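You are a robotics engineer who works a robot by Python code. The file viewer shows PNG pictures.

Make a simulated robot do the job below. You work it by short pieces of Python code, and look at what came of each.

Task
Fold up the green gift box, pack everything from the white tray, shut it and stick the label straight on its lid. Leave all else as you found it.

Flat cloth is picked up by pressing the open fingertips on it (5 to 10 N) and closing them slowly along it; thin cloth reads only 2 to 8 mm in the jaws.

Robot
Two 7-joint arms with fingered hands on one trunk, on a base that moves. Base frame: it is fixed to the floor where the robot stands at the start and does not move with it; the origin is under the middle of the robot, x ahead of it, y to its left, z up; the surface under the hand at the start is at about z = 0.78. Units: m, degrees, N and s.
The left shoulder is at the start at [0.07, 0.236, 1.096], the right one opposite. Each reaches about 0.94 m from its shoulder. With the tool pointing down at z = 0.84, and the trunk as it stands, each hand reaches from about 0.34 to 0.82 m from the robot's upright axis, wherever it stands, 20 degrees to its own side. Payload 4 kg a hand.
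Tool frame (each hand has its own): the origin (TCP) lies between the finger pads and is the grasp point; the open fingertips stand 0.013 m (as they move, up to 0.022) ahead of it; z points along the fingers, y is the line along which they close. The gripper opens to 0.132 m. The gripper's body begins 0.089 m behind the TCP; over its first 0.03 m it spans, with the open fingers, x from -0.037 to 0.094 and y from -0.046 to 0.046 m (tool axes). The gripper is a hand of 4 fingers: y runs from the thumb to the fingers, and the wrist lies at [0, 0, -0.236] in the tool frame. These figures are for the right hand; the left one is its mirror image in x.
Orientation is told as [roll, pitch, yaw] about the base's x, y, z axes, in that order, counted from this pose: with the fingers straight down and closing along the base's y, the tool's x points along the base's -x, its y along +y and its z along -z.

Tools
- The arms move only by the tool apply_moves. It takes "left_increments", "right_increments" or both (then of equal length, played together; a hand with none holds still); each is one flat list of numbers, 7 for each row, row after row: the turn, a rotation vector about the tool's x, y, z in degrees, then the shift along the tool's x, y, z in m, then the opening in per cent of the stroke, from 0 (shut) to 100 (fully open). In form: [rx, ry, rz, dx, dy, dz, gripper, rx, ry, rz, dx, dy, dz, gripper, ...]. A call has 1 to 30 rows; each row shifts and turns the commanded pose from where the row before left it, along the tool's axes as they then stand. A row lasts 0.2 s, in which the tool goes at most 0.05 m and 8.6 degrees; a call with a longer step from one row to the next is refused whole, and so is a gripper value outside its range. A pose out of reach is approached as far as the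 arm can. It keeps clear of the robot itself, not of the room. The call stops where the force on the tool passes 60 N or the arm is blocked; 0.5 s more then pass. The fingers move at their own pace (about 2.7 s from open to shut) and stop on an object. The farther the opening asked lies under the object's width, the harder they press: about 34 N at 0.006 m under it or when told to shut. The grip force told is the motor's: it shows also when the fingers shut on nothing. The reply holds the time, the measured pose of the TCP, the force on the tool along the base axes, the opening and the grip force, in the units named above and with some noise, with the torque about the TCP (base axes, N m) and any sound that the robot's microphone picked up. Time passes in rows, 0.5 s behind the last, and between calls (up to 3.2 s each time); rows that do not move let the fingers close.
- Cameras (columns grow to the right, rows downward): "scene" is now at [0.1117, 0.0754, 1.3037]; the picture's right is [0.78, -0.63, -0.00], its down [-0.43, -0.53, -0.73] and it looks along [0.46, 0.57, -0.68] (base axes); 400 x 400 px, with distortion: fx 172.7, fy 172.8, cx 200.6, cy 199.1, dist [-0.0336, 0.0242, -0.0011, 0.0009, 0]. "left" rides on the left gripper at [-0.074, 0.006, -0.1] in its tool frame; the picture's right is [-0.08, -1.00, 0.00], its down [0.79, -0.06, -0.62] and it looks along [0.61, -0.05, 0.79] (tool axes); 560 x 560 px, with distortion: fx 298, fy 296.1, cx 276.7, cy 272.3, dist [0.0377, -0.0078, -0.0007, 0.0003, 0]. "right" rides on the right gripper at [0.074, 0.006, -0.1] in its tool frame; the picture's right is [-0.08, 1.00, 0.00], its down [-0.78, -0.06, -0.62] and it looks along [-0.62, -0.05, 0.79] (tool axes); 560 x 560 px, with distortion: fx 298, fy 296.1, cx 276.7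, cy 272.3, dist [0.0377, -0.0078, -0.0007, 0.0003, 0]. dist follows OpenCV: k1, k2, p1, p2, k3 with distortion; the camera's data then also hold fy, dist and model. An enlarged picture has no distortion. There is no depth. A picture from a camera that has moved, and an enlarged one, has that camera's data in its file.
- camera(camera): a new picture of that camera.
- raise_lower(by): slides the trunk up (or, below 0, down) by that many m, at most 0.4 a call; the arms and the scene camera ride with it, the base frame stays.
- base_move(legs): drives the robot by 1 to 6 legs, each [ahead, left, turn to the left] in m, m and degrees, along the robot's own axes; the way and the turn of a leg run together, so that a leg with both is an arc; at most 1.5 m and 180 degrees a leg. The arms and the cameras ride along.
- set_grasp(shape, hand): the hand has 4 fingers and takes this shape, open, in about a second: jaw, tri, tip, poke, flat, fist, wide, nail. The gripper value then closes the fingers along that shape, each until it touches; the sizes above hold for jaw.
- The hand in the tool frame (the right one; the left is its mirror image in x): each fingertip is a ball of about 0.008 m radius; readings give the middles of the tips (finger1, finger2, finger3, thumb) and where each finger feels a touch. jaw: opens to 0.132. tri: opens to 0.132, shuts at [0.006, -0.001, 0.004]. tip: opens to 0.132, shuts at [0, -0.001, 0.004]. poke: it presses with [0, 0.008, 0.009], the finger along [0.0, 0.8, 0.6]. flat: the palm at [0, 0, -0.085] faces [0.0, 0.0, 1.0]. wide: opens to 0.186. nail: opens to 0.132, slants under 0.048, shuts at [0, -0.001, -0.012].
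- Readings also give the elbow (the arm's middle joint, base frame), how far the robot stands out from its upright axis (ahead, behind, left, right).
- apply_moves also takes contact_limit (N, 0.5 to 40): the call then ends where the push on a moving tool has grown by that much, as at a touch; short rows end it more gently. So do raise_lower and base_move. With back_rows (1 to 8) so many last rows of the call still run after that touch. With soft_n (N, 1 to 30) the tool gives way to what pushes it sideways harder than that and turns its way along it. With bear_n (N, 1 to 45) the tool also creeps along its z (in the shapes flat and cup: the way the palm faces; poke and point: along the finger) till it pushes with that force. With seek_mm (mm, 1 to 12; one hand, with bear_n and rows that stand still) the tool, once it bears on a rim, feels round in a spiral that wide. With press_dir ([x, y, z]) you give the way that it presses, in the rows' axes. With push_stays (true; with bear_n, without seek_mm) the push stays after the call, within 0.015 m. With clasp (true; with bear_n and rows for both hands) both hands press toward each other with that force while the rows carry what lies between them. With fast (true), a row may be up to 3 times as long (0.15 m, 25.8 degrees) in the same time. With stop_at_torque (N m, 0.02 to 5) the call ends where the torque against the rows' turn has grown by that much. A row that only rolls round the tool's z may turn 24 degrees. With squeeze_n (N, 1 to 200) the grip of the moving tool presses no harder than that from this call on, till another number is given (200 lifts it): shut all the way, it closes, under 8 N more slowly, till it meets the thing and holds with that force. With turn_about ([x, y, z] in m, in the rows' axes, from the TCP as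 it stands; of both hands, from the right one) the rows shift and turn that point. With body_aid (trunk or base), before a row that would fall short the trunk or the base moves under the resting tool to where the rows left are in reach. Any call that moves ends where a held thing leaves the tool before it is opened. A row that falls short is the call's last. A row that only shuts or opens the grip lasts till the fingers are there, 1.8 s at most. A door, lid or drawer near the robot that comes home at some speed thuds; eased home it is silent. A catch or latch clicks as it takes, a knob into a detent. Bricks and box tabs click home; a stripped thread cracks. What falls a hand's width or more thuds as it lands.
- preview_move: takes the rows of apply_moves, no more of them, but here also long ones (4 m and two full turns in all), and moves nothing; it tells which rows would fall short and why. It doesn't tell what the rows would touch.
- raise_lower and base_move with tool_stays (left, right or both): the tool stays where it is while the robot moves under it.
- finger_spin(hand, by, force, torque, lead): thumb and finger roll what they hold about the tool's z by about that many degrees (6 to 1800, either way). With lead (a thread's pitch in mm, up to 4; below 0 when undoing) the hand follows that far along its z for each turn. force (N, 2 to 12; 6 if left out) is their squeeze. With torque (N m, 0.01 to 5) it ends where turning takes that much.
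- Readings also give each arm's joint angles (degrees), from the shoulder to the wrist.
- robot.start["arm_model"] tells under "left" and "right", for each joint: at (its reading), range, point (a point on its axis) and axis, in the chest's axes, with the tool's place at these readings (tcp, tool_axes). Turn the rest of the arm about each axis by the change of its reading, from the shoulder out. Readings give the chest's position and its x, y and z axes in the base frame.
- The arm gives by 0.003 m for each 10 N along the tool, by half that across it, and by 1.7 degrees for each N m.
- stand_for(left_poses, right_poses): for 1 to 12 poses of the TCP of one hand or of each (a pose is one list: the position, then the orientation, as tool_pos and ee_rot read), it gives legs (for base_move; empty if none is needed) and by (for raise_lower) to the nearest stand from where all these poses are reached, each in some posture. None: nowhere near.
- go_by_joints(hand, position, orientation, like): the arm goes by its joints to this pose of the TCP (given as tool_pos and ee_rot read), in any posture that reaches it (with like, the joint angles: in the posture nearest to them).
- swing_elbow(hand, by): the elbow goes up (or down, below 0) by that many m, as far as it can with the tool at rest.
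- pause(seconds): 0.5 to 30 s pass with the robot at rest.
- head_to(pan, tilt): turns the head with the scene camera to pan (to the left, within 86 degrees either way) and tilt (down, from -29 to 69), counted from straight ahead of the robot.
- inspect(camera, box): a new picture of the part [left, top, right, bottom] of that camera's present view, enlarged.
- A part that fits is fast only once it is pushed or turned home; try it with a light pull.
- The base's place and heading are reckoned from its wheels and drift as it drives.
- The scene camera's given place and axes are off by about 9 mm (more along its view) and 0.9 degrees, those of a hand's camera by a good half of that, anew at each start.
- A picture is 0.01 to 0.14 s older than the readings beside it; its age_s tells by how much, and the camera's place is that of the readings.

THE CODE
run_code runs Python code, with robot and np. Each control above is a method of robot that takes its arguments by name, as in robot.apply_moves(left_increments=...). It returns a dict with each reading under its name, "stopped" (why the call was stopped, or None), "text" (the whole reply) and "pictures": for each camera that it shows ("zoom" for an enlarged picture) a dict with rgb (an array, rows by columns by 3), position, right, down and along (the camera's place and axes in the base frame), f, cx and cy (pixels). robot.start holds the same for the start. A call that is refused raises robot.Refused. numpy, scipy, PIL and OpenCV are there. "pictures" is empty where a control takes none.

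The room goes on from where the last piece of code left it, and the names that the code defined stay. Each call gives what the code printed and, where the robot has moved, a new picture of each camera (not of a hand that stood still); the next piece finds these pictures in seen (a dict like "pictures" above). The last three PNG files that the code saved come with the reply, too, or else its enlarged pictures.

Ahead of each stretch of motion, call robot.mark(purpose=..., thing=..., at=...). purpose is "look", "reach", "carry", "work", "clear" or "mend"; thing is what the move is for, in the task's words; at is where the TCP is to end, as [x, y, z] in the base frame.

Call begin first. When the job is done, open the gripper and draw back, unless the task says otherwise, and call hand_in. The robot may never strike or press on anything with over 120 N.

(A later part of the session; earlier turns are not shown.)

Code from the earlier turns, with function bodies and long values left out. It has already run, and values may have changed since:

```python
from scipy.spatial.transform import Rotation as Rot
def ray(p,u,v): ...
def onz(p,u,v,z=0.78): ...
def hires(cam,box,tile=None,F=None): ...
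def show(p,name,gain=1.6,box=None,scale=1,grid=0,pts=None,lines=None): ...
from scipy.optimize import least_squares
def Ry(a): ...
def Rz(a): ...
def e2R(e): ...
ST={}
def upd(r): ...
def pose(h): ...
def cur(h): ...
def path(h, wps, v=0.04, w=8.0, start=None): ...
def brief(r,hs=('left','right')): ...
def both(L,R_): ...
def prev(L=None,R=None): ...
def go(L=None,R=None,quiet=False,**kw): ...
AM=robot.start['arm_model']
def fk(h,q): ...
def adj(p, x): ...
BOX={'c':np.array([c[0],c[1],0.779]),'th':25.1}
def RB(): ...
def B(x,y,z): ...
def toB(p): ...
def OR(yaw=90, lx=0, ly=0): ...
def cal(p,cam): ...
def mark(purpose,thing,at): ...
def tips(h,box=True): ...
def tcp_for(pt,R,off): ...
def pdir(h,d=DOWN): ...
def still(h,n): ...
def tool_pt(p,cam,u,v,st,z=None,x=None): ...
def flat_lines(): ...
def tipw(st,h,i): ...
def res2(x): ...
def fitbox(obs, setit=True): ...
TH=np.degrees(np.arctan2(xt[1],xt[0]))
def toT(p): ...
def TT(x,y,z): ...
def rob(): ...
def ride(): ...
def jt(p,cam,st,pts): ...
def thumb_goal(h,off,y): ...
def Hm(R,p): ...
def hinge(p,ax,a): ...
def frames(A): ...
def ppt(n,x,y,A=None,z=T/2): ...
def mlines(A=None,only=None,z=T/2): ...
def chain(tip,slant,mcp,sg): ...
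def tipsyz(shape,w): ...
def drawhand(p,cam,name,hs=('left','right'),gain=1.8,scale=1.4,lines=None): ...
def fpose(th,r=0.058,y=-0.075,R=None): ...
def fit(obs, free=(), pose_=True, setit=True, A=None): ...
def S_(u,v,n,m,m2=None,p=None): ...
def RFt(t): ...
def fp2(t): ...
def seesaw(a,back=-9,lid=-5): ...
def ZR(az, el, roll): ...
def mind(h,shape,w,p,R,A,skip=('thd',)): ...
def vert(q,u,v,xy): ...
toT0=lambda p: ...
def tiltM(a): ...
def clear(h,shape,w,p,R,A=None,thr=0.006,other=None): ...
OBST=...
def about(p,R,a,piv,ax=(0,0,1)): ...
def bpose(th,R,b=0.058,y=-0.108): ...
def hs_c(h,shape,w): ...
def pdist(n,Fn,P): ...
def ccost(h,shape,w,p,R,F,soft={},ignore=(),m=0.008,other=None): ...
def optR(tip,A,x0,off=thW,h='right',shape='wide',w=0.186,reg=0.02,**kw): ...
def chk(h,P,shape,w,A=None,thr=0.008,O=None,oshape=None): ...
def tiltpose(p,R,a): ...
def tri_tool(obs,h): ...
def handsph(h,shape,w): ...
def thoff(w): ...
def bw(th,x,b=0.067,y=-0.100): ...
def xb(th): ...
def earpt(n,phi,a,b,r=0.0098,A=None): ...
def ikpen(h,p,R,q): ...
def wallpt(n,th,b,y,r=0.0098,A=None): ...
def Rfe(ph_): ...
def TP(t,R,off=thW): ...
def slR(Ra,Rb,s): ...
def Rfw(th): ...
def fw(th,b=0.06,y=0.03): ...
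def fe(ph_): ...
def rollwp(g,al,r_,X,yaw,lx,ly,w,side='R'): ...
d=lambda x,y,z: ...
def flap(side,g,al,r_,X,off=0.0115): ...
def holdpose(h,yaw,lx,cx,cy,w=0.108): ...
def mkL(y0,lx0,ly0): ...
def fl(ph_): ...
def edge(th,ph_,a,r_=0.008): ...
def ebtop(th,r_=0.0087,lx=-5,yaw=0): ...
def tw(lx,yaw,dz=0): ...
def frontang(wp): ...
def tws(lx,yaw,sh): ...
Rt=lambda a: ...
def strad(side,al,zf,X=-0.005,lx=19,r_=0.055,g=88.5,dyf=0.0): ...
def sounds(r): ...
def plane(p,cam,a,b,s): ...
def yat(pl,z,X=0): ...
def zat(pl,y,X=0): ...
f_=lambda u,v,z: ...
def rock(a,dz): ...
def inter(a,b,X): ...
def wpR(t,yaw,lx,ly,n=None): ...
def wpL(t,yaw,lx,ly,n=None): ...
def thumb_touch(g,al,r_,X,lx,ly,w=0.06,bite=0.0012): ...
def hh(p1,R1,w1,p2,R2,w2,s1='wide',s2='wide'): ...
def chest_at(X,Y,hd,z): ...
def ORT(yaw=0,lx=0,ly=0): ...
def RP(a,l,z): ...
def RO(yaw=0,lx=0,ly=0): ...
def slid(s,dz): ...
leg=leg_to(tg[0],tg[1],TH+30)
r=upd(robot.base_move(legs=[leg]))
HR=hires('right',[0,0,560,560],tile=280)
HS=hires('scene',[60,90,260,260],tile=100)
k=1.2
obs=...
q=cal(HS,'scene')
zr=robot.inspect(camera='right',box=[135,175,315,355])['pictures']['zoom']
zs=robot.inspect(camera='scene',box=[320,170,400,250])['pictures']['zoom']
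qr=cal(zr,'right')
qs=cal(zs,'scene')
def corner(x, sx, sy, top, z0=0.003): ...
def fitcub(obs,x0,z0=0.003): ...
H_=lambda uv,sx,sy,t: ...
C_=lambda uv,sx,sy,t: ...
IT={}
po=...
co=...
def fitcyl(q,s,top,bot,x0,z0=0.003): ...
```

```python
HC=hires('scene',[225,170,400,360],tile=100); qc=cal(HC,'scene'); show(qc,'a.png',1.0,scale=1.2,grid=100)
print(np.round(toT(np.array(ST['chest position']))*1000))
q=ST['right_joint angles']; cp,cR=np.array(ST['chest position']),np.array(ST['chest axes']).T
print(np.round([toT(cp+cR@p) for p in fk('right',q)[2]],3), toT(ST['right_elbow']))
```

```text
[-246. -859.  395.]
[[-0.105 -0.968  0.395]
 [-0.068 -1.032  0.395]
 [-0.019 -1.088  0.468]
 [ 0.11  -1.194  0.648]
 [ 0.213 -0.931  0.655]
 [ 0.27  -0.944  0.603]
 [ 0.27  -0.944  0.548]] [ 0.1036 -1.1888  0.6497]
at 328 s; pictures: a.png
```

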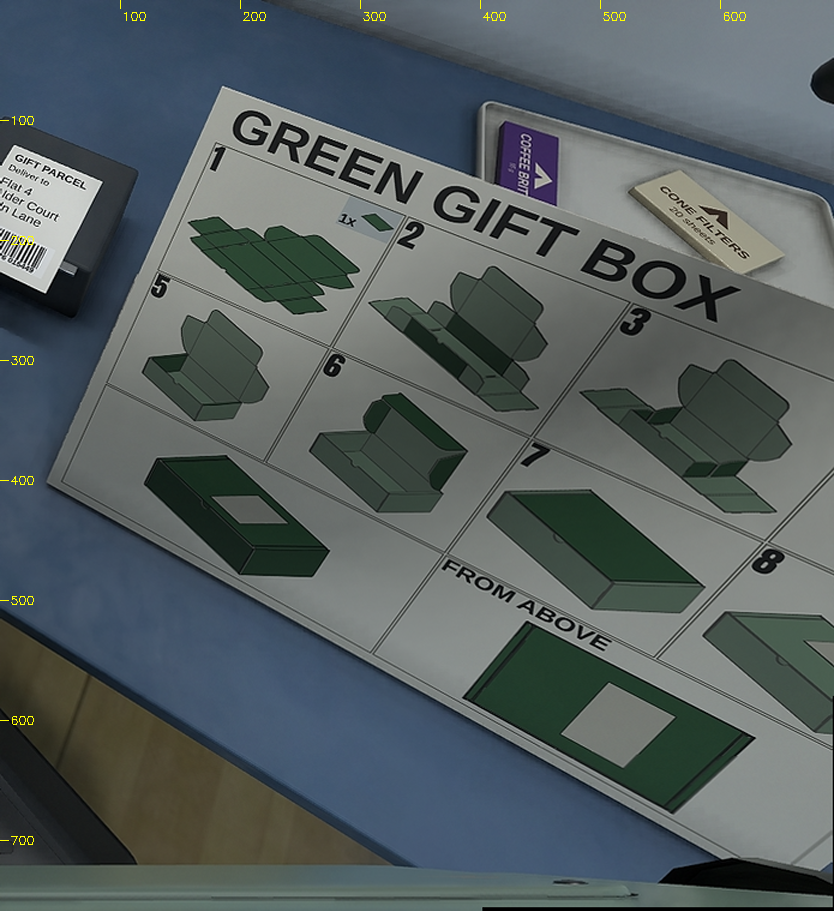

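```python
qh=cal(HR,'right')
o1,d1=ray(qh,75/0.9,412/0.9); _,d2=ray(qh,738/0.9,64/0.9); n1=np.cross(d1,d2)
for u,v in((222,86),(833,305)):
    o,dr=ray(qc,u/1.2,v/1.2); print(np.round(toT(o+dr*((o1-o)@n1)/(dr@n1))*1000))
print(np.round(toT(onz(qc,47/1.2,484/1.2))*1000),np.round(toT(onz(qc,716/1.2,856/1.2))*1000))
def selfmotion(h,p,R,chest=None,q0=None):
    cp,cR=chest or (np.array(ST['chest position']),np.array(ST['chest axes']).T)
    pl=cR.T@(np.array(p)-cp); Rl=cR.T@R; rg=np.array(AM[h]['range'],float); out=[]
    qq=np.clip(np.array(q0 or [100,30,-110,60,-70,0,60],float),rg[:,0]+1,rg[:,1]-1)
    for zt in (0.30,0.0,-0.3):
        def f(q):
            a,b,pts=fk(h,q); return np.r_[(a-pl)*1000,np.degrees(Rot.from_matrix(Rl.T@b).as_rotvec())*3,(pts[3][2]-zt)*3]
        s=least_squares(f,qq,bounds=(rg[:,0],rg[:,1]),max_nfev=80); P=np.array([toT(cp+cR@x) for x in fk(h,s.x)[2]])
        out.append((np.round(s.x).astype(int),round(float(np.linalg.norm(f(s.x)[:6])),1),P))
    return out
def cardclr(P,cx=0.2,cz=0.26):
    pts=np.vstack([np.linspace(P[2],P[3],20),np.linspace(P[3],P[4],20)]); y=np.clip(pts[:,1],-1.21,-0.79)
    return np.min(np.linalg.norm(pts-np.c_[np.full(len(y),cx),y,np.full(len(y),cz)],axis=1))
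for n_,(x,y,a) in dict(orange=(0.438,-1.139,-16),cream=(0.57,-1.188,50),purple=(0.547,-1.065,1),tin=(0.447,-1.25,60)).items():
    for q,e,P in selfmotion('right',TT(x,y,0.015),ORT(a))[:2]: print(n_,q,e,np.round(P[3],3),round(cardclr(P),3))
for y in(-0.042,0.02,0.035):
    q,e,P=selfmotion('right',B(0,y,0.02),OR(0))[0]; print(y,q,e,np.round(P[3],3))
```

```text
[ 240. -786.  262.]
[  241. -1058.   263.]
[  88. -787.    0.] [   90. -1177.     0.]
orange [ 122   72 -147   85  -65   12   57] 0.0 [ 0.2   -1.251  0.438] 0.16
orange [  96   77 -110   82  -76    3   51] 0.0 [ 0.193 -1.264  0.394] 0.131
cream [  87   43 -147   18  -60   53  -29] 0.3 [ 0.273 -1.094  0.355] 0.105
cream [  87   43 -147   17  -61   54  -30] 0.3 [ 0.273 -1.093  0.353] 0.104
purple [ 104   46 -147   54  -55   34   43] 0.0 [ 0.27  -1.109  0.431] 0.165
purple [  94   49 -120   44  -72   20   27] 0.0 [ 0.271 -1.115  0.394] 0.135
tin [ 123   78 -147   70  -69   14  -38] 0.0 [ 0.177 -1.279  0.419] 0.153
tin [ 100   81 -116   68  -76    7  -43] 0.0 [ 0.173 -1.284  0.394] 0.14
-0.042 [ 100  -23 -124   59  -61   27  116] 0.0 [ 0.118 -0.739  0.433]
0.02 [ 86 -23 -98  42 -75   1  95] 25.8 [ 0.114 -0.735  0.367]
0.035 [ 85 -23 -98  41 -74   0  95] 33.2 [ 0.114 -0.735  0.365]
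at 328 s; pictures: none, as the robot has not moved
```

```python
OBST[4]=('card',(0.086,-1.21,0),(0.275,-0.785,0.1)); OBST[5]=('card2',(0.14,-1.21,0.1),(0.25,-0.785,0.265))
GW=lambda w:w/0.186*100
x=IT['orange']; Ro=ORT(x[2])
PR=path('right',[(TT(0.345,-1.03,0.335),ORT(-20),GW(0.095)),(TT(0.41,-1.11,0.23),Ro,GW(0.09)),(TT(x[0],x[1],0.095),Ro,GW(0.082))],v=0.045)
chk('right',PR,'wide',0.1,thr=0.02); r=prev(R=PR)
mark('reach','drip coffee pack',TT(x[0],x[1],0.015))
r=go(R=PR); print(np.round(toT(ST['right_elbow']),3))
HR=hires('right',[60,20,500,460],tile=230); qh=cal(HR,'right')
def cubl(x,z0=0.003):
    c=[(-1,-1),(-1,1),(1,1),(1,-1),(-1,-1)]; return [[corner(x,a,b,t,z0) for a,b in c] for t in(0,1)]
def cyll(x,z0=0.003): return [[TT(x[0]+x[2]*np.cos(a),x[1]+x[2]*np.sin(a),z) for a in np.linspace(0,2*np.pi,25)] for z in(z0,z0+x[3])]
show(qh,'b.png',1.0,scale=1.0,grid=100,lines=cubl(IT['orange'])+cubl(IT['purple'])+cubl(IT['cream'])+cyll(IT['tin'])); show(qh,'a.png',1.0,scale=1.0,grid=100)
```

```text
right hand would fall short: row 1, 2, 3, 4, 5, 6, 7 (row 1: joint 1, 3, 5 at its end (1 is at the shoulder); short by 0.038 m and 0.0 degrees; another posture of the arm reaches the last pose; with body_aid the robot looks for a place from which the rows are in reach)
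right fingertips at the last pose, as now bent (base frame): [[0.971, -0.065, 0.871], [0.994, -0.062, 0.871], [1.017, -0.059, 0.871], [1.008, -0.178, 0.872]]
t 328.9 stopped: None
  right [ 0.7713 -0.0009  1.1454]  box[ 149.6 -516.2  365.4] rot [0.1, -0.4, 2.3] F [-0.5, 0.8, -0.5] w 0.0981 g 0.0 q [ 170   44 -144  114  -84   48   97]
  | right hand out of reach, approached as far as the arm can: row 1 (row 1: joint 1, 3, 5 at its end (1 is at the shoulder); short by 0.038 m and 0.0 degrees)
  | right joints allow a turn about the tool's z of: [70.0, -270.0]
[ 0.109 -1.19   0.65 ]
at 329 s; pictures: scene, b.png, a.png
```

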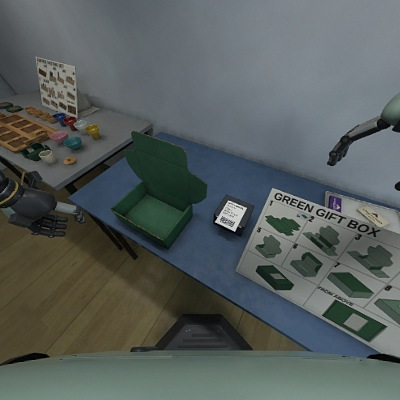

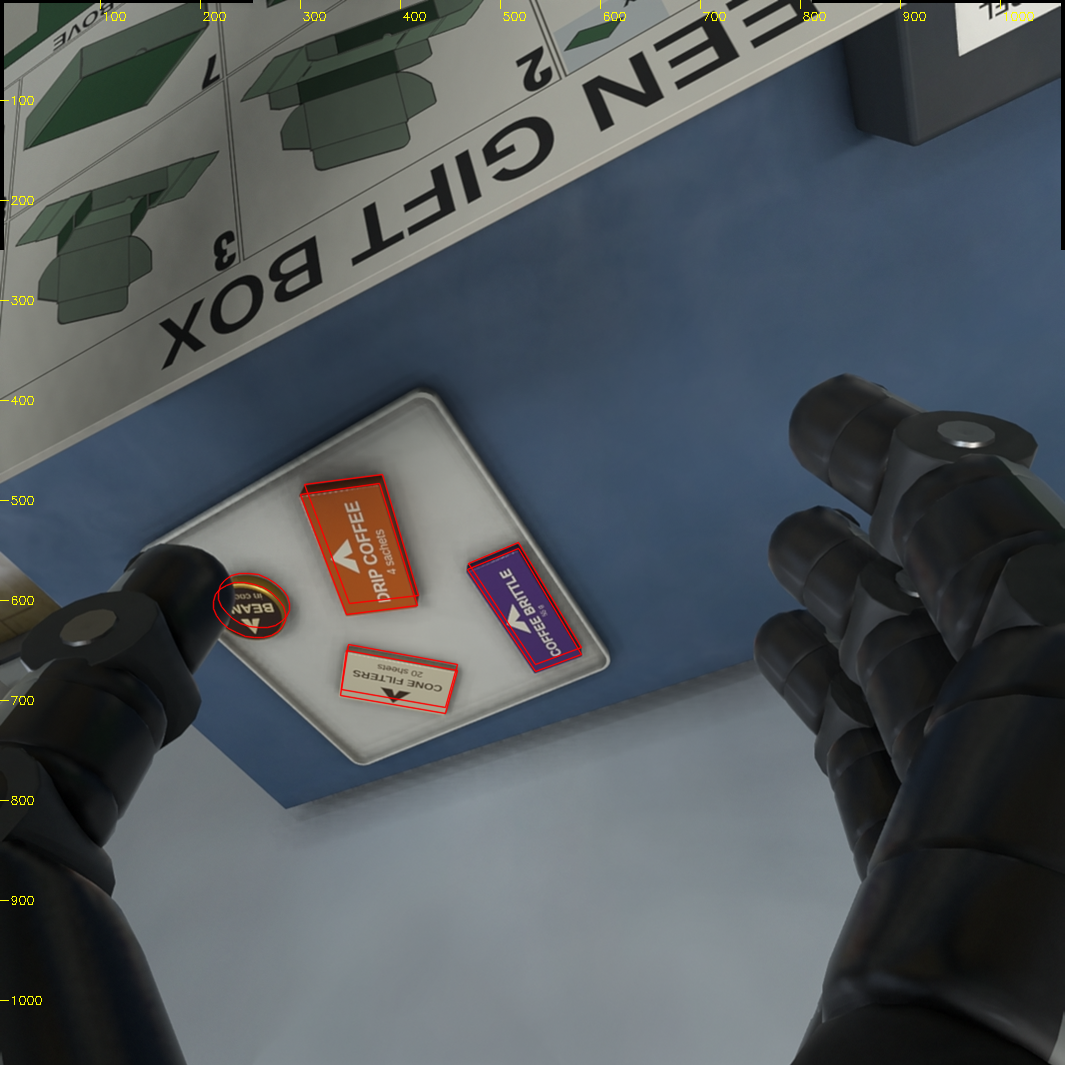

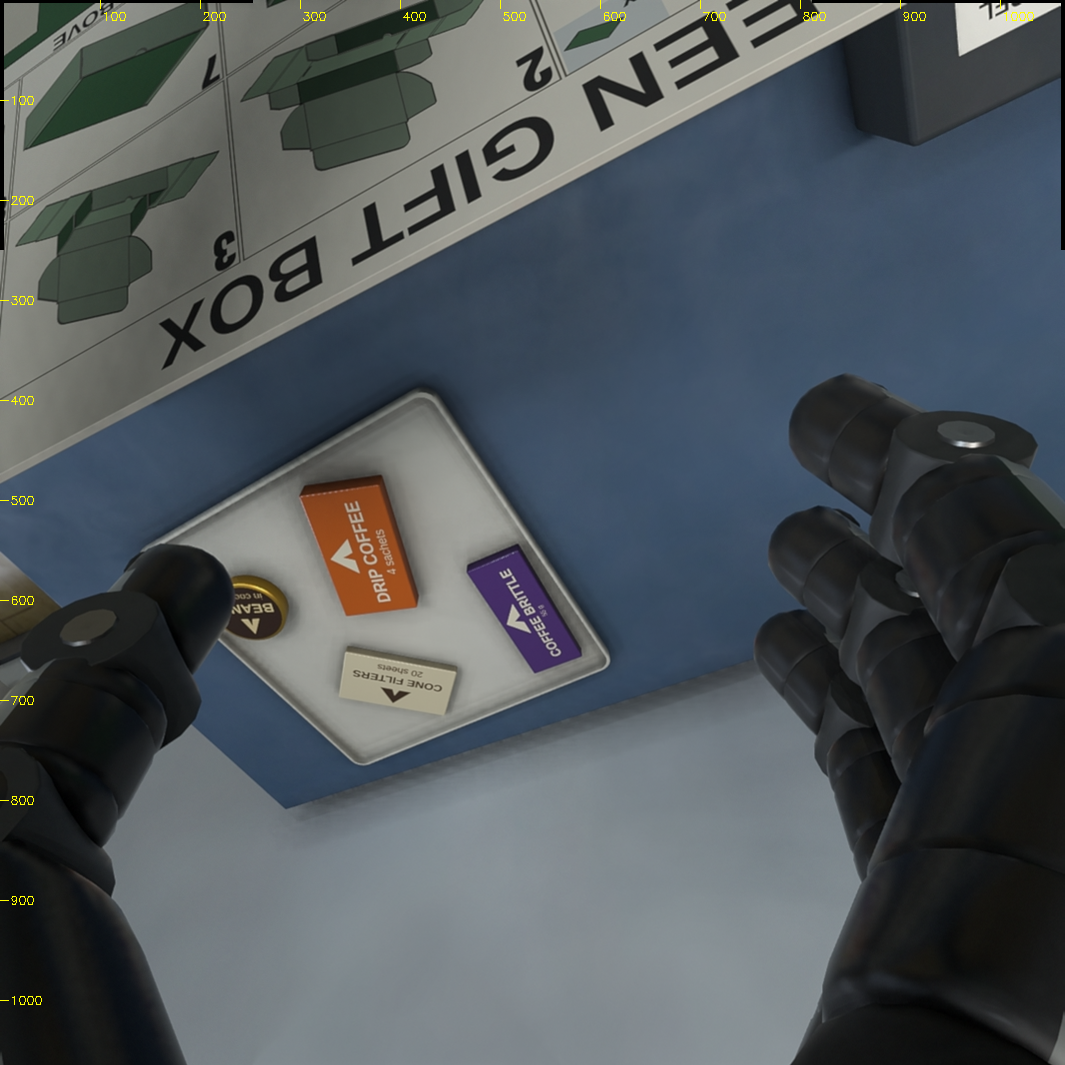

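```python
def tiltT(yaw,az,t): # table-frame yaw; fingers lean by t degrees toward table azimuth az
    return Rz(TH)@Rz(az)@Ry(-t)@Rz(-az)@e2R([0,0,yaw])
def okp(L=None,R=None):
    r=prev(L,R); return 'every row is in reach' in r['text']
for t1,z1 in ((17,0.35),(24,0.35)):
    PR=path('right',[(TT(0.335,-0.99,z1),tiltT(-20,-15,t1),GW(0.095)),(TT(0.41,-1.085,0.25),tiltT(-18,-15,t1-2),GW(0.09)),(TT(0.432,-1.13,0.15),tiltT(-17,-15,7),GW(0.085)),(TT(x[0],x[1],0.095),Ro,GW(0.082))],v=0.045)
    chk('right',PR,'wide',0.1,thr=0.02); ok=okp(R=PR); print(len(PR))
    if ok: break
```

```text
right hand would fall short: row 1, 2, 3, 4, 5, 6, 7, 8, 9, 10 (row 1: joint 1, 3, 5 at its end (1 is at the shoulder); short by 0.018 m and 4.0 degrees; another posture of the arm reaches the last pose; with body_aid the robot looks for a place from which the rows are in reach)
right fingertips at the last pose, as now bent (base frame): [[0.972, -0.068, 0.869], [0.994, -0.066, 0.87], [1.017, -0.063, 0.87], [1.008, -0.179, 0.871]]
12
right hand would fall short: row 1, 2, 3, 4, 5, 6, 7, 8, 9, 10 (row 1: joint 1, 3, 5 at its end (1 is at the shoulder); short by 0.023 m and 7.0 degrees; another posture of the arm reaches the last pose; with body_aid the robot looks for a place from which the rows are in reach)
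right fingertips at the last pose, as now bent (base frame): [[0.971, -0.069, 0.868], [0.994, -0.066, 0.869], [1.017, -0.063, 0.869], [1.008, -0.179, 0.87]]
12
at 329 s; pictures: scene
```

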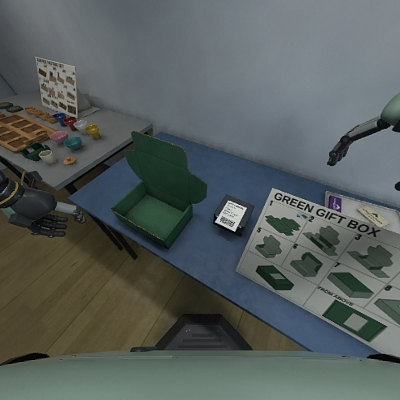

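```python
def chestnow(): return np.array(ST['chest position']),np.array(ST['chest axes']).T
def fkw(h,q,chest=None):
    cp,cR=chest or chestnow(); a,b,pts=fk(h,q); return cp+cR@a,cR@b,np.array([cp+cR@x for x in pts])
def ikc(h,p,R,q0,chest=None,marg=8):
    cp,cR=chest or chestnow(); pl=cR.T@(np.array(p)-cp); Rl=cR.T@R; rg=np.array(AM[h]['range'],float)
    q0=np.clip(np.array(q0,float),rg[:,0]+.5,rg[:,1]-.5)
    def f(q):
        a,b,_=fk(h,q); return np.r_[(a-pl)*1000,np.degrees(Rot.from_matrix(Rl.T@b).as_rotvec())*3,(q-q0)*0.002,np.maximum(0,marg*2-np.minimum(q-rg[:,0],rg[:,1]-q))*0.03]
    s=least_squares(f,q0,bounds=(rg[:,0],rg[:,1]),max_nfev=60); return s.x,float(np.linalg.norm(f(s.x)[:6]))
def jline(h,q0,q1,n,p0=None,p1=None,chest=None):
    # poses along a joint line, with the model's error taken out at both ends
    P=[fkw(h,q0+(q1-q0)*s,chest) for s in np.linspace(0,1,n+1)]
    e0=(p0-P[0][0]) if p0 is not None else 0; e1=(p1-P[-1][0]) if p1 is not None else 0
    return [(P[i][0]+e0*(1-i/n)+e1*i/n,P[i][1],P[i][2]) for i in range(1,n+1)]
def tiltof(R): 
    z=Rz(TH).T@R[:,2]; return round(float(np.degrees(np.arccos(-z[2])))),round(float(np.degrees(np.arctan2(z[1],z[0]))))
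q0=np.array(ST['right_joint angles']); hov=TT(x[0],x[1],0.095)
q1,e=ikc('right',hov,Ro,[115,70,-130,85,-70,10,55]); print(np.round(q1),e)
for p_,R_,pts in jline('right',q0,q1,8,pose('right')[0],hov): print(np.round(toT(p_),3),tiltof(R_),round(cardclr(np.array([toT(a) for a in pts]),0.24,0.263),3),clear('right','wide',0.1,p_,R_,thr=0.03))
```

```text
[ 127.   75. -135.   85.  -82.   10.   53.] 0.0027779110831020045
[ 0.306 -0.937  0.344] (3, 83) 0.321 []
[ 0.336 -0.943  0.319] (5, 86) 0.308 []
[ 0.366 -0.955  0.289] (6, 86) 0.292 []
[ 0.392 -0.976  0.256] (7, 85) 0.273 []
[ 0.414 -1.004  0.218] (7, 82) 0.253 []
[ 0.43  -1.04   0.178] (5, 80) 0.228 []
[ 0.438 -1.086  0.136] (3, 77) 0.199 []
code214:17: RuntimeWarning: invalid value encountered in arccos
  z=Rz(TH).T@R[:,2]; return round(float(np.degrees(np.arccos(-z[2])))),round(float(np.degrees(np.arctan2(z[1],z[0]))))
Traceback (most recent call last):
  File "code214", line 20, in <module>
    for p_,R_,pts in jline('right',q0,q1,8,pose('right')[0],hov): print(np.round(toT(p_),3),tiltof(R_),round(cardclr(np.array([toT(a) for a in pts]),0.24,0.263),3),clear('right','wide',0.1,p_,R_,thr=0.03))
                                                                                            ~~~~~~^^^^
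  File "code214", line 17, in tiltof
    z=Rz(TH).T@R[:,2]; return round(float(np.degrees(np.arccos(-z[2])))),round(float(np.degrees(np.arctan2(z[1],z[0]))))
                              ~~~~~^^^^^^^^^^^^^^^^^^^^^^^^^^^^^^^^^^^^^
ValueError: cannot convert float NaN to integer
at 329 s; pictures: none, as the robot has not moved
```

```python
def tiltof(R): 
    z=Rz(TH).T@R[:,2]; return round(float(np.degrees(np.arccos(min(1,-z[2]))))),round(float(np.degrees(np.arctan2(z[1],z[0]))))
qm=q1.copy()
J=jline('right',q0,q1,10,pose('right')[0],hov)
W=[]
for i,(p_,R_,pts) in enumerate(J):
    s=(i+1)/10; ex=4*np.sin(np.pi*s); Rx_=Rz(TH+75)@Ry(-ex)@Rz(-TH-75)
    W.append((p_+d(0,0.236*np.radians(ex)*0.5,0),Rx_@R_,GW(0.098-0.016*s),1))
W[-1]=(hov,Ro,GW(0.082),1)
PR=path('right',W); print(len(PR)); chk('right',PR,'wide',0.1,thr=0.02)
if okp(R=PR):
    mark('reach','drip coffee pack',TT(x[0],x[1],0.015))
    r=go(R=PR); print(np.round(toT(ST['right_elbow']),3))
    HR=hires('right',[60,20,500,460],tile=230); qh=cal(HR,'right')
    show(qh,'b.png',1.0,scale=1.0,grid=100,lines=cubl(IT['orange'])+cubl(IT['purple'])+cubl(IT['cream'])+cyll(IT['tin'])); show(qh,'a.png',1.0,scale=1.0,grid=100)
```

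```text
13
every row is in reach
right fingertips at the last pose, as now bent (base frame): [[0.972, -0.069, 0.869], [0.995, -0.066, 0.87], [1.017, -0.063, 0.87], [1.008, -0.179, 0.871]]
t 332.7 stopped: None
  right [ 1.0013 -0.1207  0.8738]  box[ 313.6 -717.1   93.8] rot [-0.2, 0.2, 6.8] F [0.3, 0.7, -1.0] w 0.0825 g 0.0 q [ 128   74 -138   84  -80   11   53]
  | right joints allow a turn about the tool's z of: [120.0, -220.0]
[ 0.187 -1.26   0.453]
at 333 s; pictures: scene, right, b.png, a.png
```

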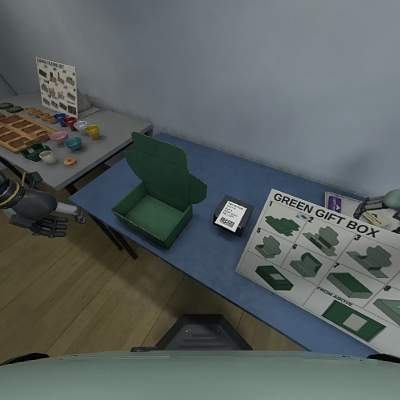

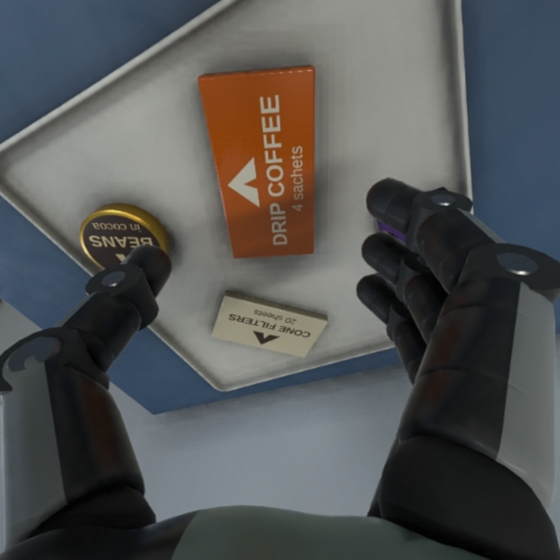

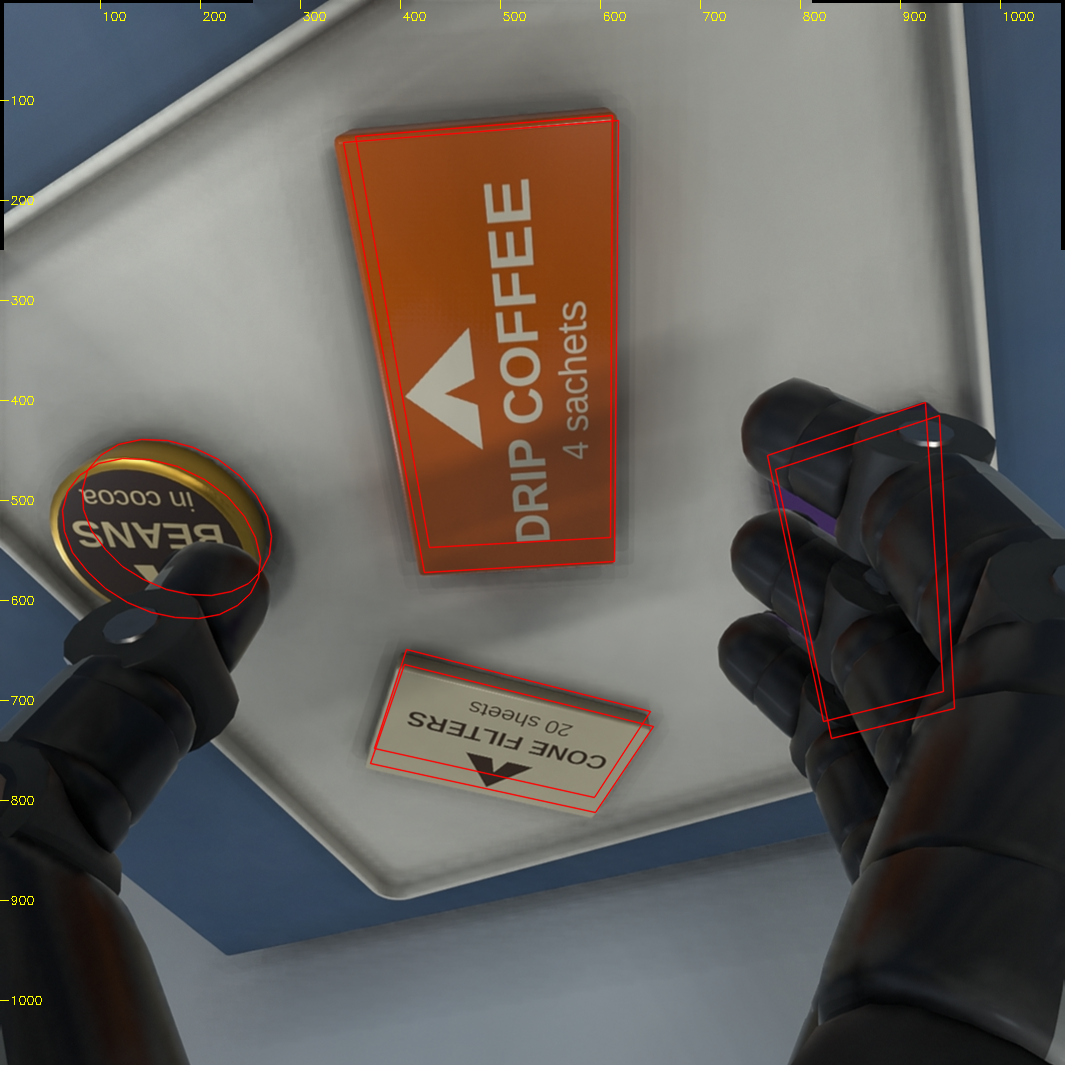

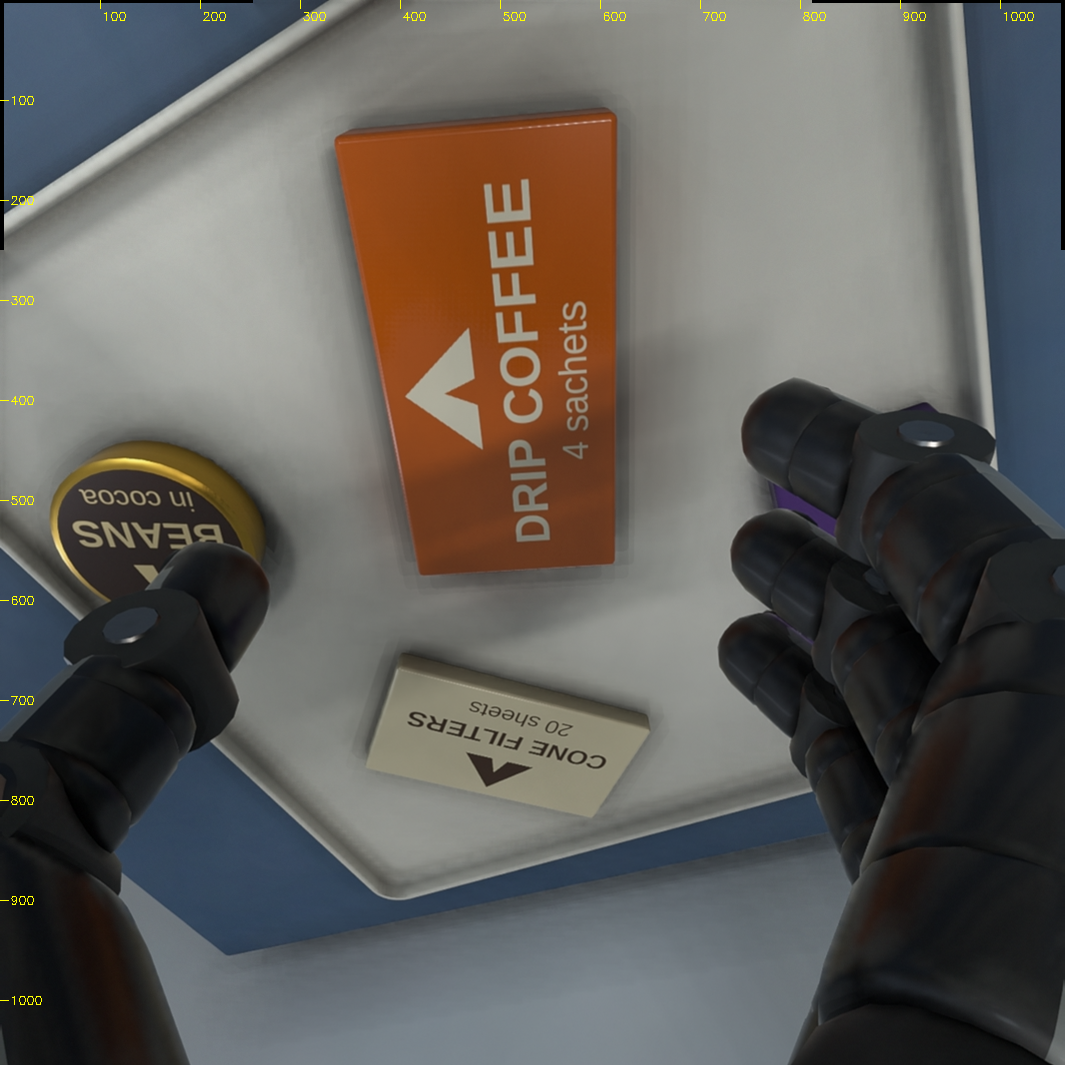

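```python
N_=lambda uv,sx,sy,t:(qh,1.0,uv,sx,sy,t)
oo=[H_((278,287),-1,-1,1),H_((461,261),-1,1,1),H_((545,540),1,1,1),H_((385,560),1,-1,1),H_((290,263),-1,-1,0),H_((467,240),-1,1,0),H_((550,518),1,1,0)]
on=[N_((334,142),-1,-1,1),N_((617,118),-1,1,1),N_((615,563),1,1,1),N_((419,575),1,-1,1)]
cn=[N_((399,668),-1,1,1),N_((650,731),1,1,1),N_((593,817),1,-1,1),N_((366,767),-1,-1,1),N_((403,653),-1,1,0),N_((647,715),1,1,0)]
for z0 in(0.002,0.004,0.006):
    print(z0); a_=fitcub(oo+on,IT['orange'],z0); b_=fitcub(co+cn,IT['cream'],z0)
IT['orange']=fitcub(oo+on,IT['orange']); IT['cream']=fitcub(co+cn,IT['cream'])
IT['tin']=fitcyl(qh,1.0,[(50,522),(125,457),(200,479),(243,530),(75,581),(70,478),(105,602)],[(150,441),(263,535),(210,459),(245,492)],IT['tin'])
for z in(0.012,0.016): print('rim',[np.round(toT(onz(qh,u,v,0.78+z))[:2]*1000) for u,v in((958,0),(993,400),(0,222),(345,0),(395,897),(0,545),(800,792))])
```

```text
0.002
[  438.  -1139.3   -16.3   110.5    58.1    14. ] rms [0.5 0.1 0.7 0.8 0.9 0.4 0.4 1.1 0.5 0.4 0.9]
[  571.3 -1189.6    50.4    95.2    55.3     8. ] rms [0.7 1.4 1.  1.  1.2 1.  1.  0.9 1.1 1.2 0.9 0.8]
0.004
[  437.3 -1138.7   -16.4   110.     57.8    13.4] rms [0.4 0.3 0.6 0.9 1.2 0.2 0.1 1.2 0.4 0.3 1.1]
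[  569.8 -1188.8    50.4    94.6    55.1     7.6] rms [0.7 1.3 1.  0.9 1.4 1.3 1.1 1.1 1.  1.2 0.8 0.9]
0.006
[  436.7 -1138.1   -16.4   109.5    57.6    12.7] rms [0.4 0.4 0.6 0.9 1.6 0.6 0.5 1.5 0.9 0.5 1.3]
[  568.3 -1187.9    50.3    94.     55.      7.2] rms [0.7 1.3 1.1 0.9 1.6 1.7 1.3 1.3 1.  1.1 0.8 1.1]
[  437.7 -1139.    -16.4   110.2    57.9    13.7] rms [0.4 0.2 0.6 0.9 1.  0.2 0.2 1.2 0.4 0.3 1. ]
[  570.5 -1189.2    50.4    94.9    55.2     7.8] rms [0.7 1.3 1.  1.  1.3 1.1 1.1 1.  1.1 1.2 0.8 0.8]
[  447.9 -1254.1    29.4    11.8] [-0.6  0.4  1.2 -0.6  1.  -1.   0.1 -0.2 -0.8  0.6 -0.1]
rim [array([  398., -1028.]), array([  487., -1020.]), array([  363., -1232.]), array([  356., -1140.]), array([  649., -1275.]), array([  432., -1299.]), array([  635., -1088.])]
rim [array([  397., -1030.]), array([  484., -1022.]), array([  364., -1230.]), array([  357., -1139.]), array([  643., -1271.]), array([  431., -1295.]), array([  629., -1088.])]
at 333 s; pictures: none, as the robot has not moved
```

```python
x=IT['orange']; Ro=ORT(x[2])
c0=np.array([0,-0.001,0]) # grip centre in the tool frame
def at(x,z,R_): return TT(x[0],x[1],z)-R_@c0
r=go(R=path('right',[(at(x,0.045,Ro),Ro,GW(0.078),2),(at(x,0.023,Ro),Ro,GW(0.076),1)]),quiet=True)
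r=go(R=path('right',[(at(x,0.0135,Ro),Ro,None,2)]),contact_limit=2)
print(np.round(toT(pose('right')[0])*1000,1))
```

```text
t 334.8 stopped: stopped in row 2 (right hand): the force on the tool changed by as much as was asked; the commanded pose now lies on the row's line, as far along as the tool got
  right [ 1.0012 -0.1203  0.799 ]  box[ 313.6 -716.7   19. ] rot [0.2, 0.0, 6.8] F [-0.8, -0.2, 0.3] w 0.0754 g 0.0 q [ 113   75 -132   83  -71    8   54]
  | right joints allow a turn about the tool's z of: [120.0, -220.0]
  | stopped in row 2 (right hand): the force on the tool changed by as much as was asked; the commanded pose now lies on the row's line, as far along as the tool got
[  438.5 -1137.5    19. ]
at 335 s; pictures: scene, right
```

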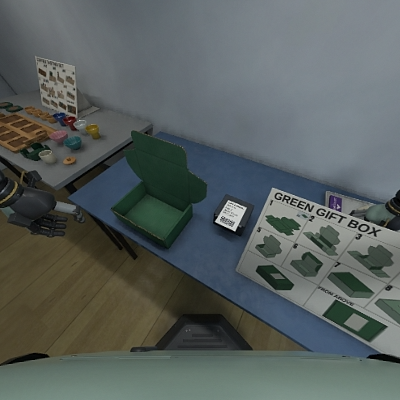

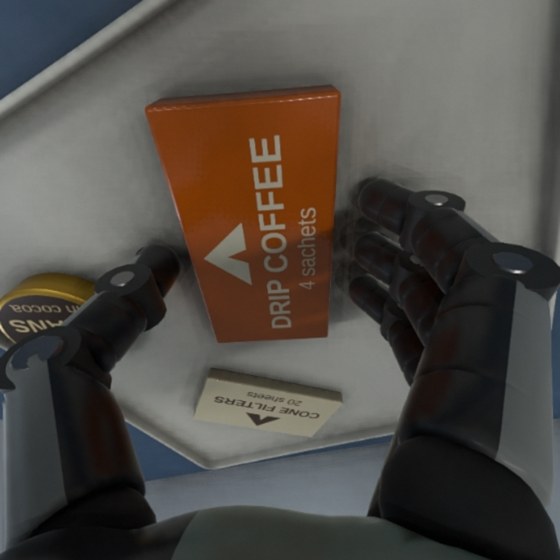

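```python
p_,R_,_=cur('right')
r=go(R=path('right',[(p_+[0,0,-0.0008],R_,GW(0.066),1),(None,None,GW(0.04),1)]),squeeze_n=10)
if not r['stopped'] and ST['right_width']>0.05:
    p_,R_,_=cur('right'); mark('carry','drip coffee pack',B(0,-0.042,0.018))
    r=go(R=path('right',[(p_+[0,0,0.012],R_,None,1),(p_+[0,0,0.045],R_,None,1),(p_+[0,0,0.085],R_,None,1)]))
```

```text
t 336.2 stopped: None
  right [ 1.0014 -0.1204  0.7989]  box[ 313.8 -716.9   18.9] rot [0.1, 0.0, 6.8] F [0.1, 0.7, 1.6] w 0.0541 g 10.2 q [ 113   75 -132   83  -71    8   53]
  | right_touch: [[0.023, 0.0315, 0.0061], [0.0003, 0.0301, 0.0046], [-0.0237, 0.0301, 0.0043], [-0.0001, -0.0284, 0.0028]]
  | right joints allow a turn about the tool's z of: [120.0, -220.0]
t 337.3 stopped: None
  right [ 1.0009 -0.1207  0.8847]  box[ 313.2 -717.   104.7] rot [0.1, -0.1, 6.8] F [-0.2, 1.2, -0.6] w 0.0539 g 9.8 q [ 127   76 -132   84  -84    9   52]
  | right_touch: [[0.0231, 0.0299, 0.0058], [-0.0003, 0.0306, 0.005], [-0.0233, 0.03, 0.0047], [0.0, -0.0277, 0.003]]
  | right joints allow a turn about the tool's z of: [120.0, -220.0]
at 337 s; pictures: scene, right
```

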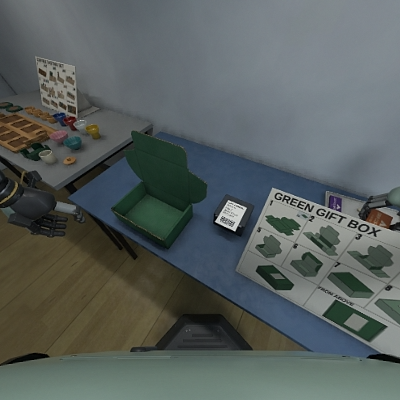

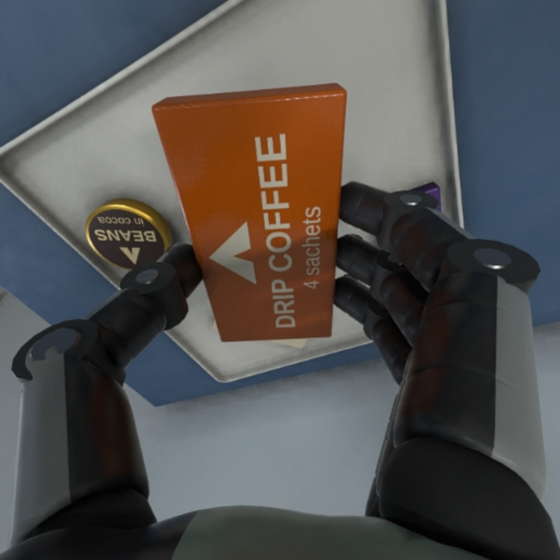

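```python
def chest_after(dh,da=0,dl=0,dz=0):
    x0,y0,h0=rob(); cp,cR=chestnow(); c=np.array([x0,y0,0]); 
    return c+Rz(h0)@np.array([da,dl,0])+Rz(dh)@(cp-c)+[0,0,dz],Rz(dh)@cR
for dh in (15,20,25):
    ch=chest_after(dh); print('turn',dh)
    for n_,p_,R_,q0_ in [('boxR',B(0,-0.042,0.02),OR(0),[100,-10,-120,60,-60,20,110]),('boxL',B(0,0.035,0.02),OR(0),[100,-10,-120,60,-60,20,110]),('boxLhi',B(0,0.035,0.13),OR(0),[100,-10,-120,60,-60,20,110]),
        ('cream',TT(0.5705,-1.189,0.017),ORT(50),[100,60,-135,50,-60,30,-20]),('purple',TT(0.547,-1.06,0.017),ORT(1),[100,60,-135,50,-60,30,40]),('tin',TT(0.448,-1.254,0.017),ORT(60),[110,80,-135,70,-60,10,-30]),('tinhi',TT(0.448,-1.254,0.08),ORT(60),[110,80,-135,70,-60,10,-30])]:
        q,e=ikc('right',p_,R_,q0_,ch); P=np.array([toT(a) for a in fkw('right',q,ch)[2]]); print('  ',n_,np.round(q).astype(int),round(e,1),np.round(P[3],2),round(cardclr(P,0.24,0.263),3))
```

```text
turn 15
   boxR [ 100    1 -118   79  -64   15  124] 0.0 [ 0.2  -0.72  0.44] 0.19
   boxL [  95  -14 -120   50  -69   23  112] 0.0 [ 0.13 -0.67  0.41] 0.212
   boxLhi [ 110  -13 -123   57  -69   36  116] 0.0 [ 0.12 -0.68  0.49] 0.261
   cream [  94   72 -132   30  -70   33  -41] 0.0 [ 0.29 -1.11  0.38] 0.123
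   purple [ 109   76 -132   61  -71   15   30] 0.0 [ 0.28 -1.13  0.41] 0.144
   tin [ 65 105 -89  73 -70  13 -45] 0.0 [ 0.18 -1.26  0.42] 0.134
   tinhi [ 40 111 -67  77 -69  21 -41] 0.0 [ 0.17 -1.25  0.47] 0.183
turn 20
   boxR [ 101    8 -119   86  -64   13  128] 0.0 [ 0.22 -0.71  0.45] 0.189
   boxL [  98   -5 -121   61  -66   21  118] 0.0 [ 0.16 -0.66  0.42] 0.208
   boxLhi [ 111   -4 -121   66  -68   32  121] 0.0 [ 0.15 -0.67  0.5 ] 0.253
   cream [  97   79 -132   31  -71   30  -44] 0.0 [ 0.29 -1.11  0.38] 0.123
   purple [ 114   85 -132   62  -75   10   26] 0.0 [ 0.28 -1.13  0.4 ] 0.134
   tin [ 71 111 -96  72 -68  14 -46] 0.0 [ 0.18 -1.24  0.42] 0.134
   tinhi [ 51 116 -80  76 -68  21 -43] 0.0 [ 0.17 -1.24  0.47] 0.182
turn 25
   boxR [ 102   15 -120   92  -63   11  131] 0.0 [ 0.23 -0.7   0.45] 0.19
   boxL [  99    4 -120   69  -65   18  122] 0.0 [ 0.18 -0.65  0.43] 0.203
   boxLhi [ 112    4 -121   74  -68   29  124] 0.0 [ 0.17 -0.67  0.51] 0.247
   cream [  98   86 -132   29  -72   30  -47] 0.0 [ 0.3  -1.09  0.38] 0.12
   purple [ 71  94 -87  62 -76   8  24] 0.0 [ 0.28 -1.13  0.39] 0.13
   tin [  75  117 -101   71  -68   14  -49] 0.0 [ 0.18 -1.23  0.42] 0.132
   tinhi [ 58 121 -88  75 -68  22 -46] 0.0 [ 0.17 -1.22  0.47] 0.182
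at 337 s; pictures: none, as the robot has not moved
```

```python
r=upd(robot.base_move(legs=[[0,0,14]])); brief(r); print(rob(), np.round(toT(pose('right')[0]),3))
HS=hires('scene',[130,110,290,270],tile=88); drawhand(HS,'scene','a.png',scale=1.2,hs=(),lines=mlines(only=['front','back','outL','outR','lid','wingL','wingR','tuck']))
HR=hires('right',[0,60,280,400],tile=200); qh=cal(HR,'right')
show(qh,'b.png',1.0,scale=1.0,grid=100,lines=cubl(IT['purple'])+cubl(IT['cream'])+cyll(IT['tin']))
```

```text
t 338.7 stopped: None
  left [0.0712 0.3836 0.9587]  box[-341.6  113.6  178.7] rot [-12.1, -7.3, 81.7] F [0.6, -0.5, 0.7] w 0.0397 g 0.0 q [ 159   85 -144  129  -85   14 -122]
  right [0.9766 0.0591 0.884 ]  box[ 361.9 -542.2  104. ] rot [0.0, 0.0, 20.9] F [0.4, -0.1, -0.1] w 0.0539 g 9.6 q [ 127   76 -132   84  -84    9   52]
  | right_touch: [[0.0232, 0.0301, 0.0048], [-0.0004, 0.0297, 0.0053], [-0.0224, 0.0293, 0.006], [0.0002, -0.0283, 0.0037]]
[ 0.2643 -0.1366 67.4   ] [ 0.486 -0.963  0.104]
at 339 s; pictures: scene, right, left, a.png, b.png
```

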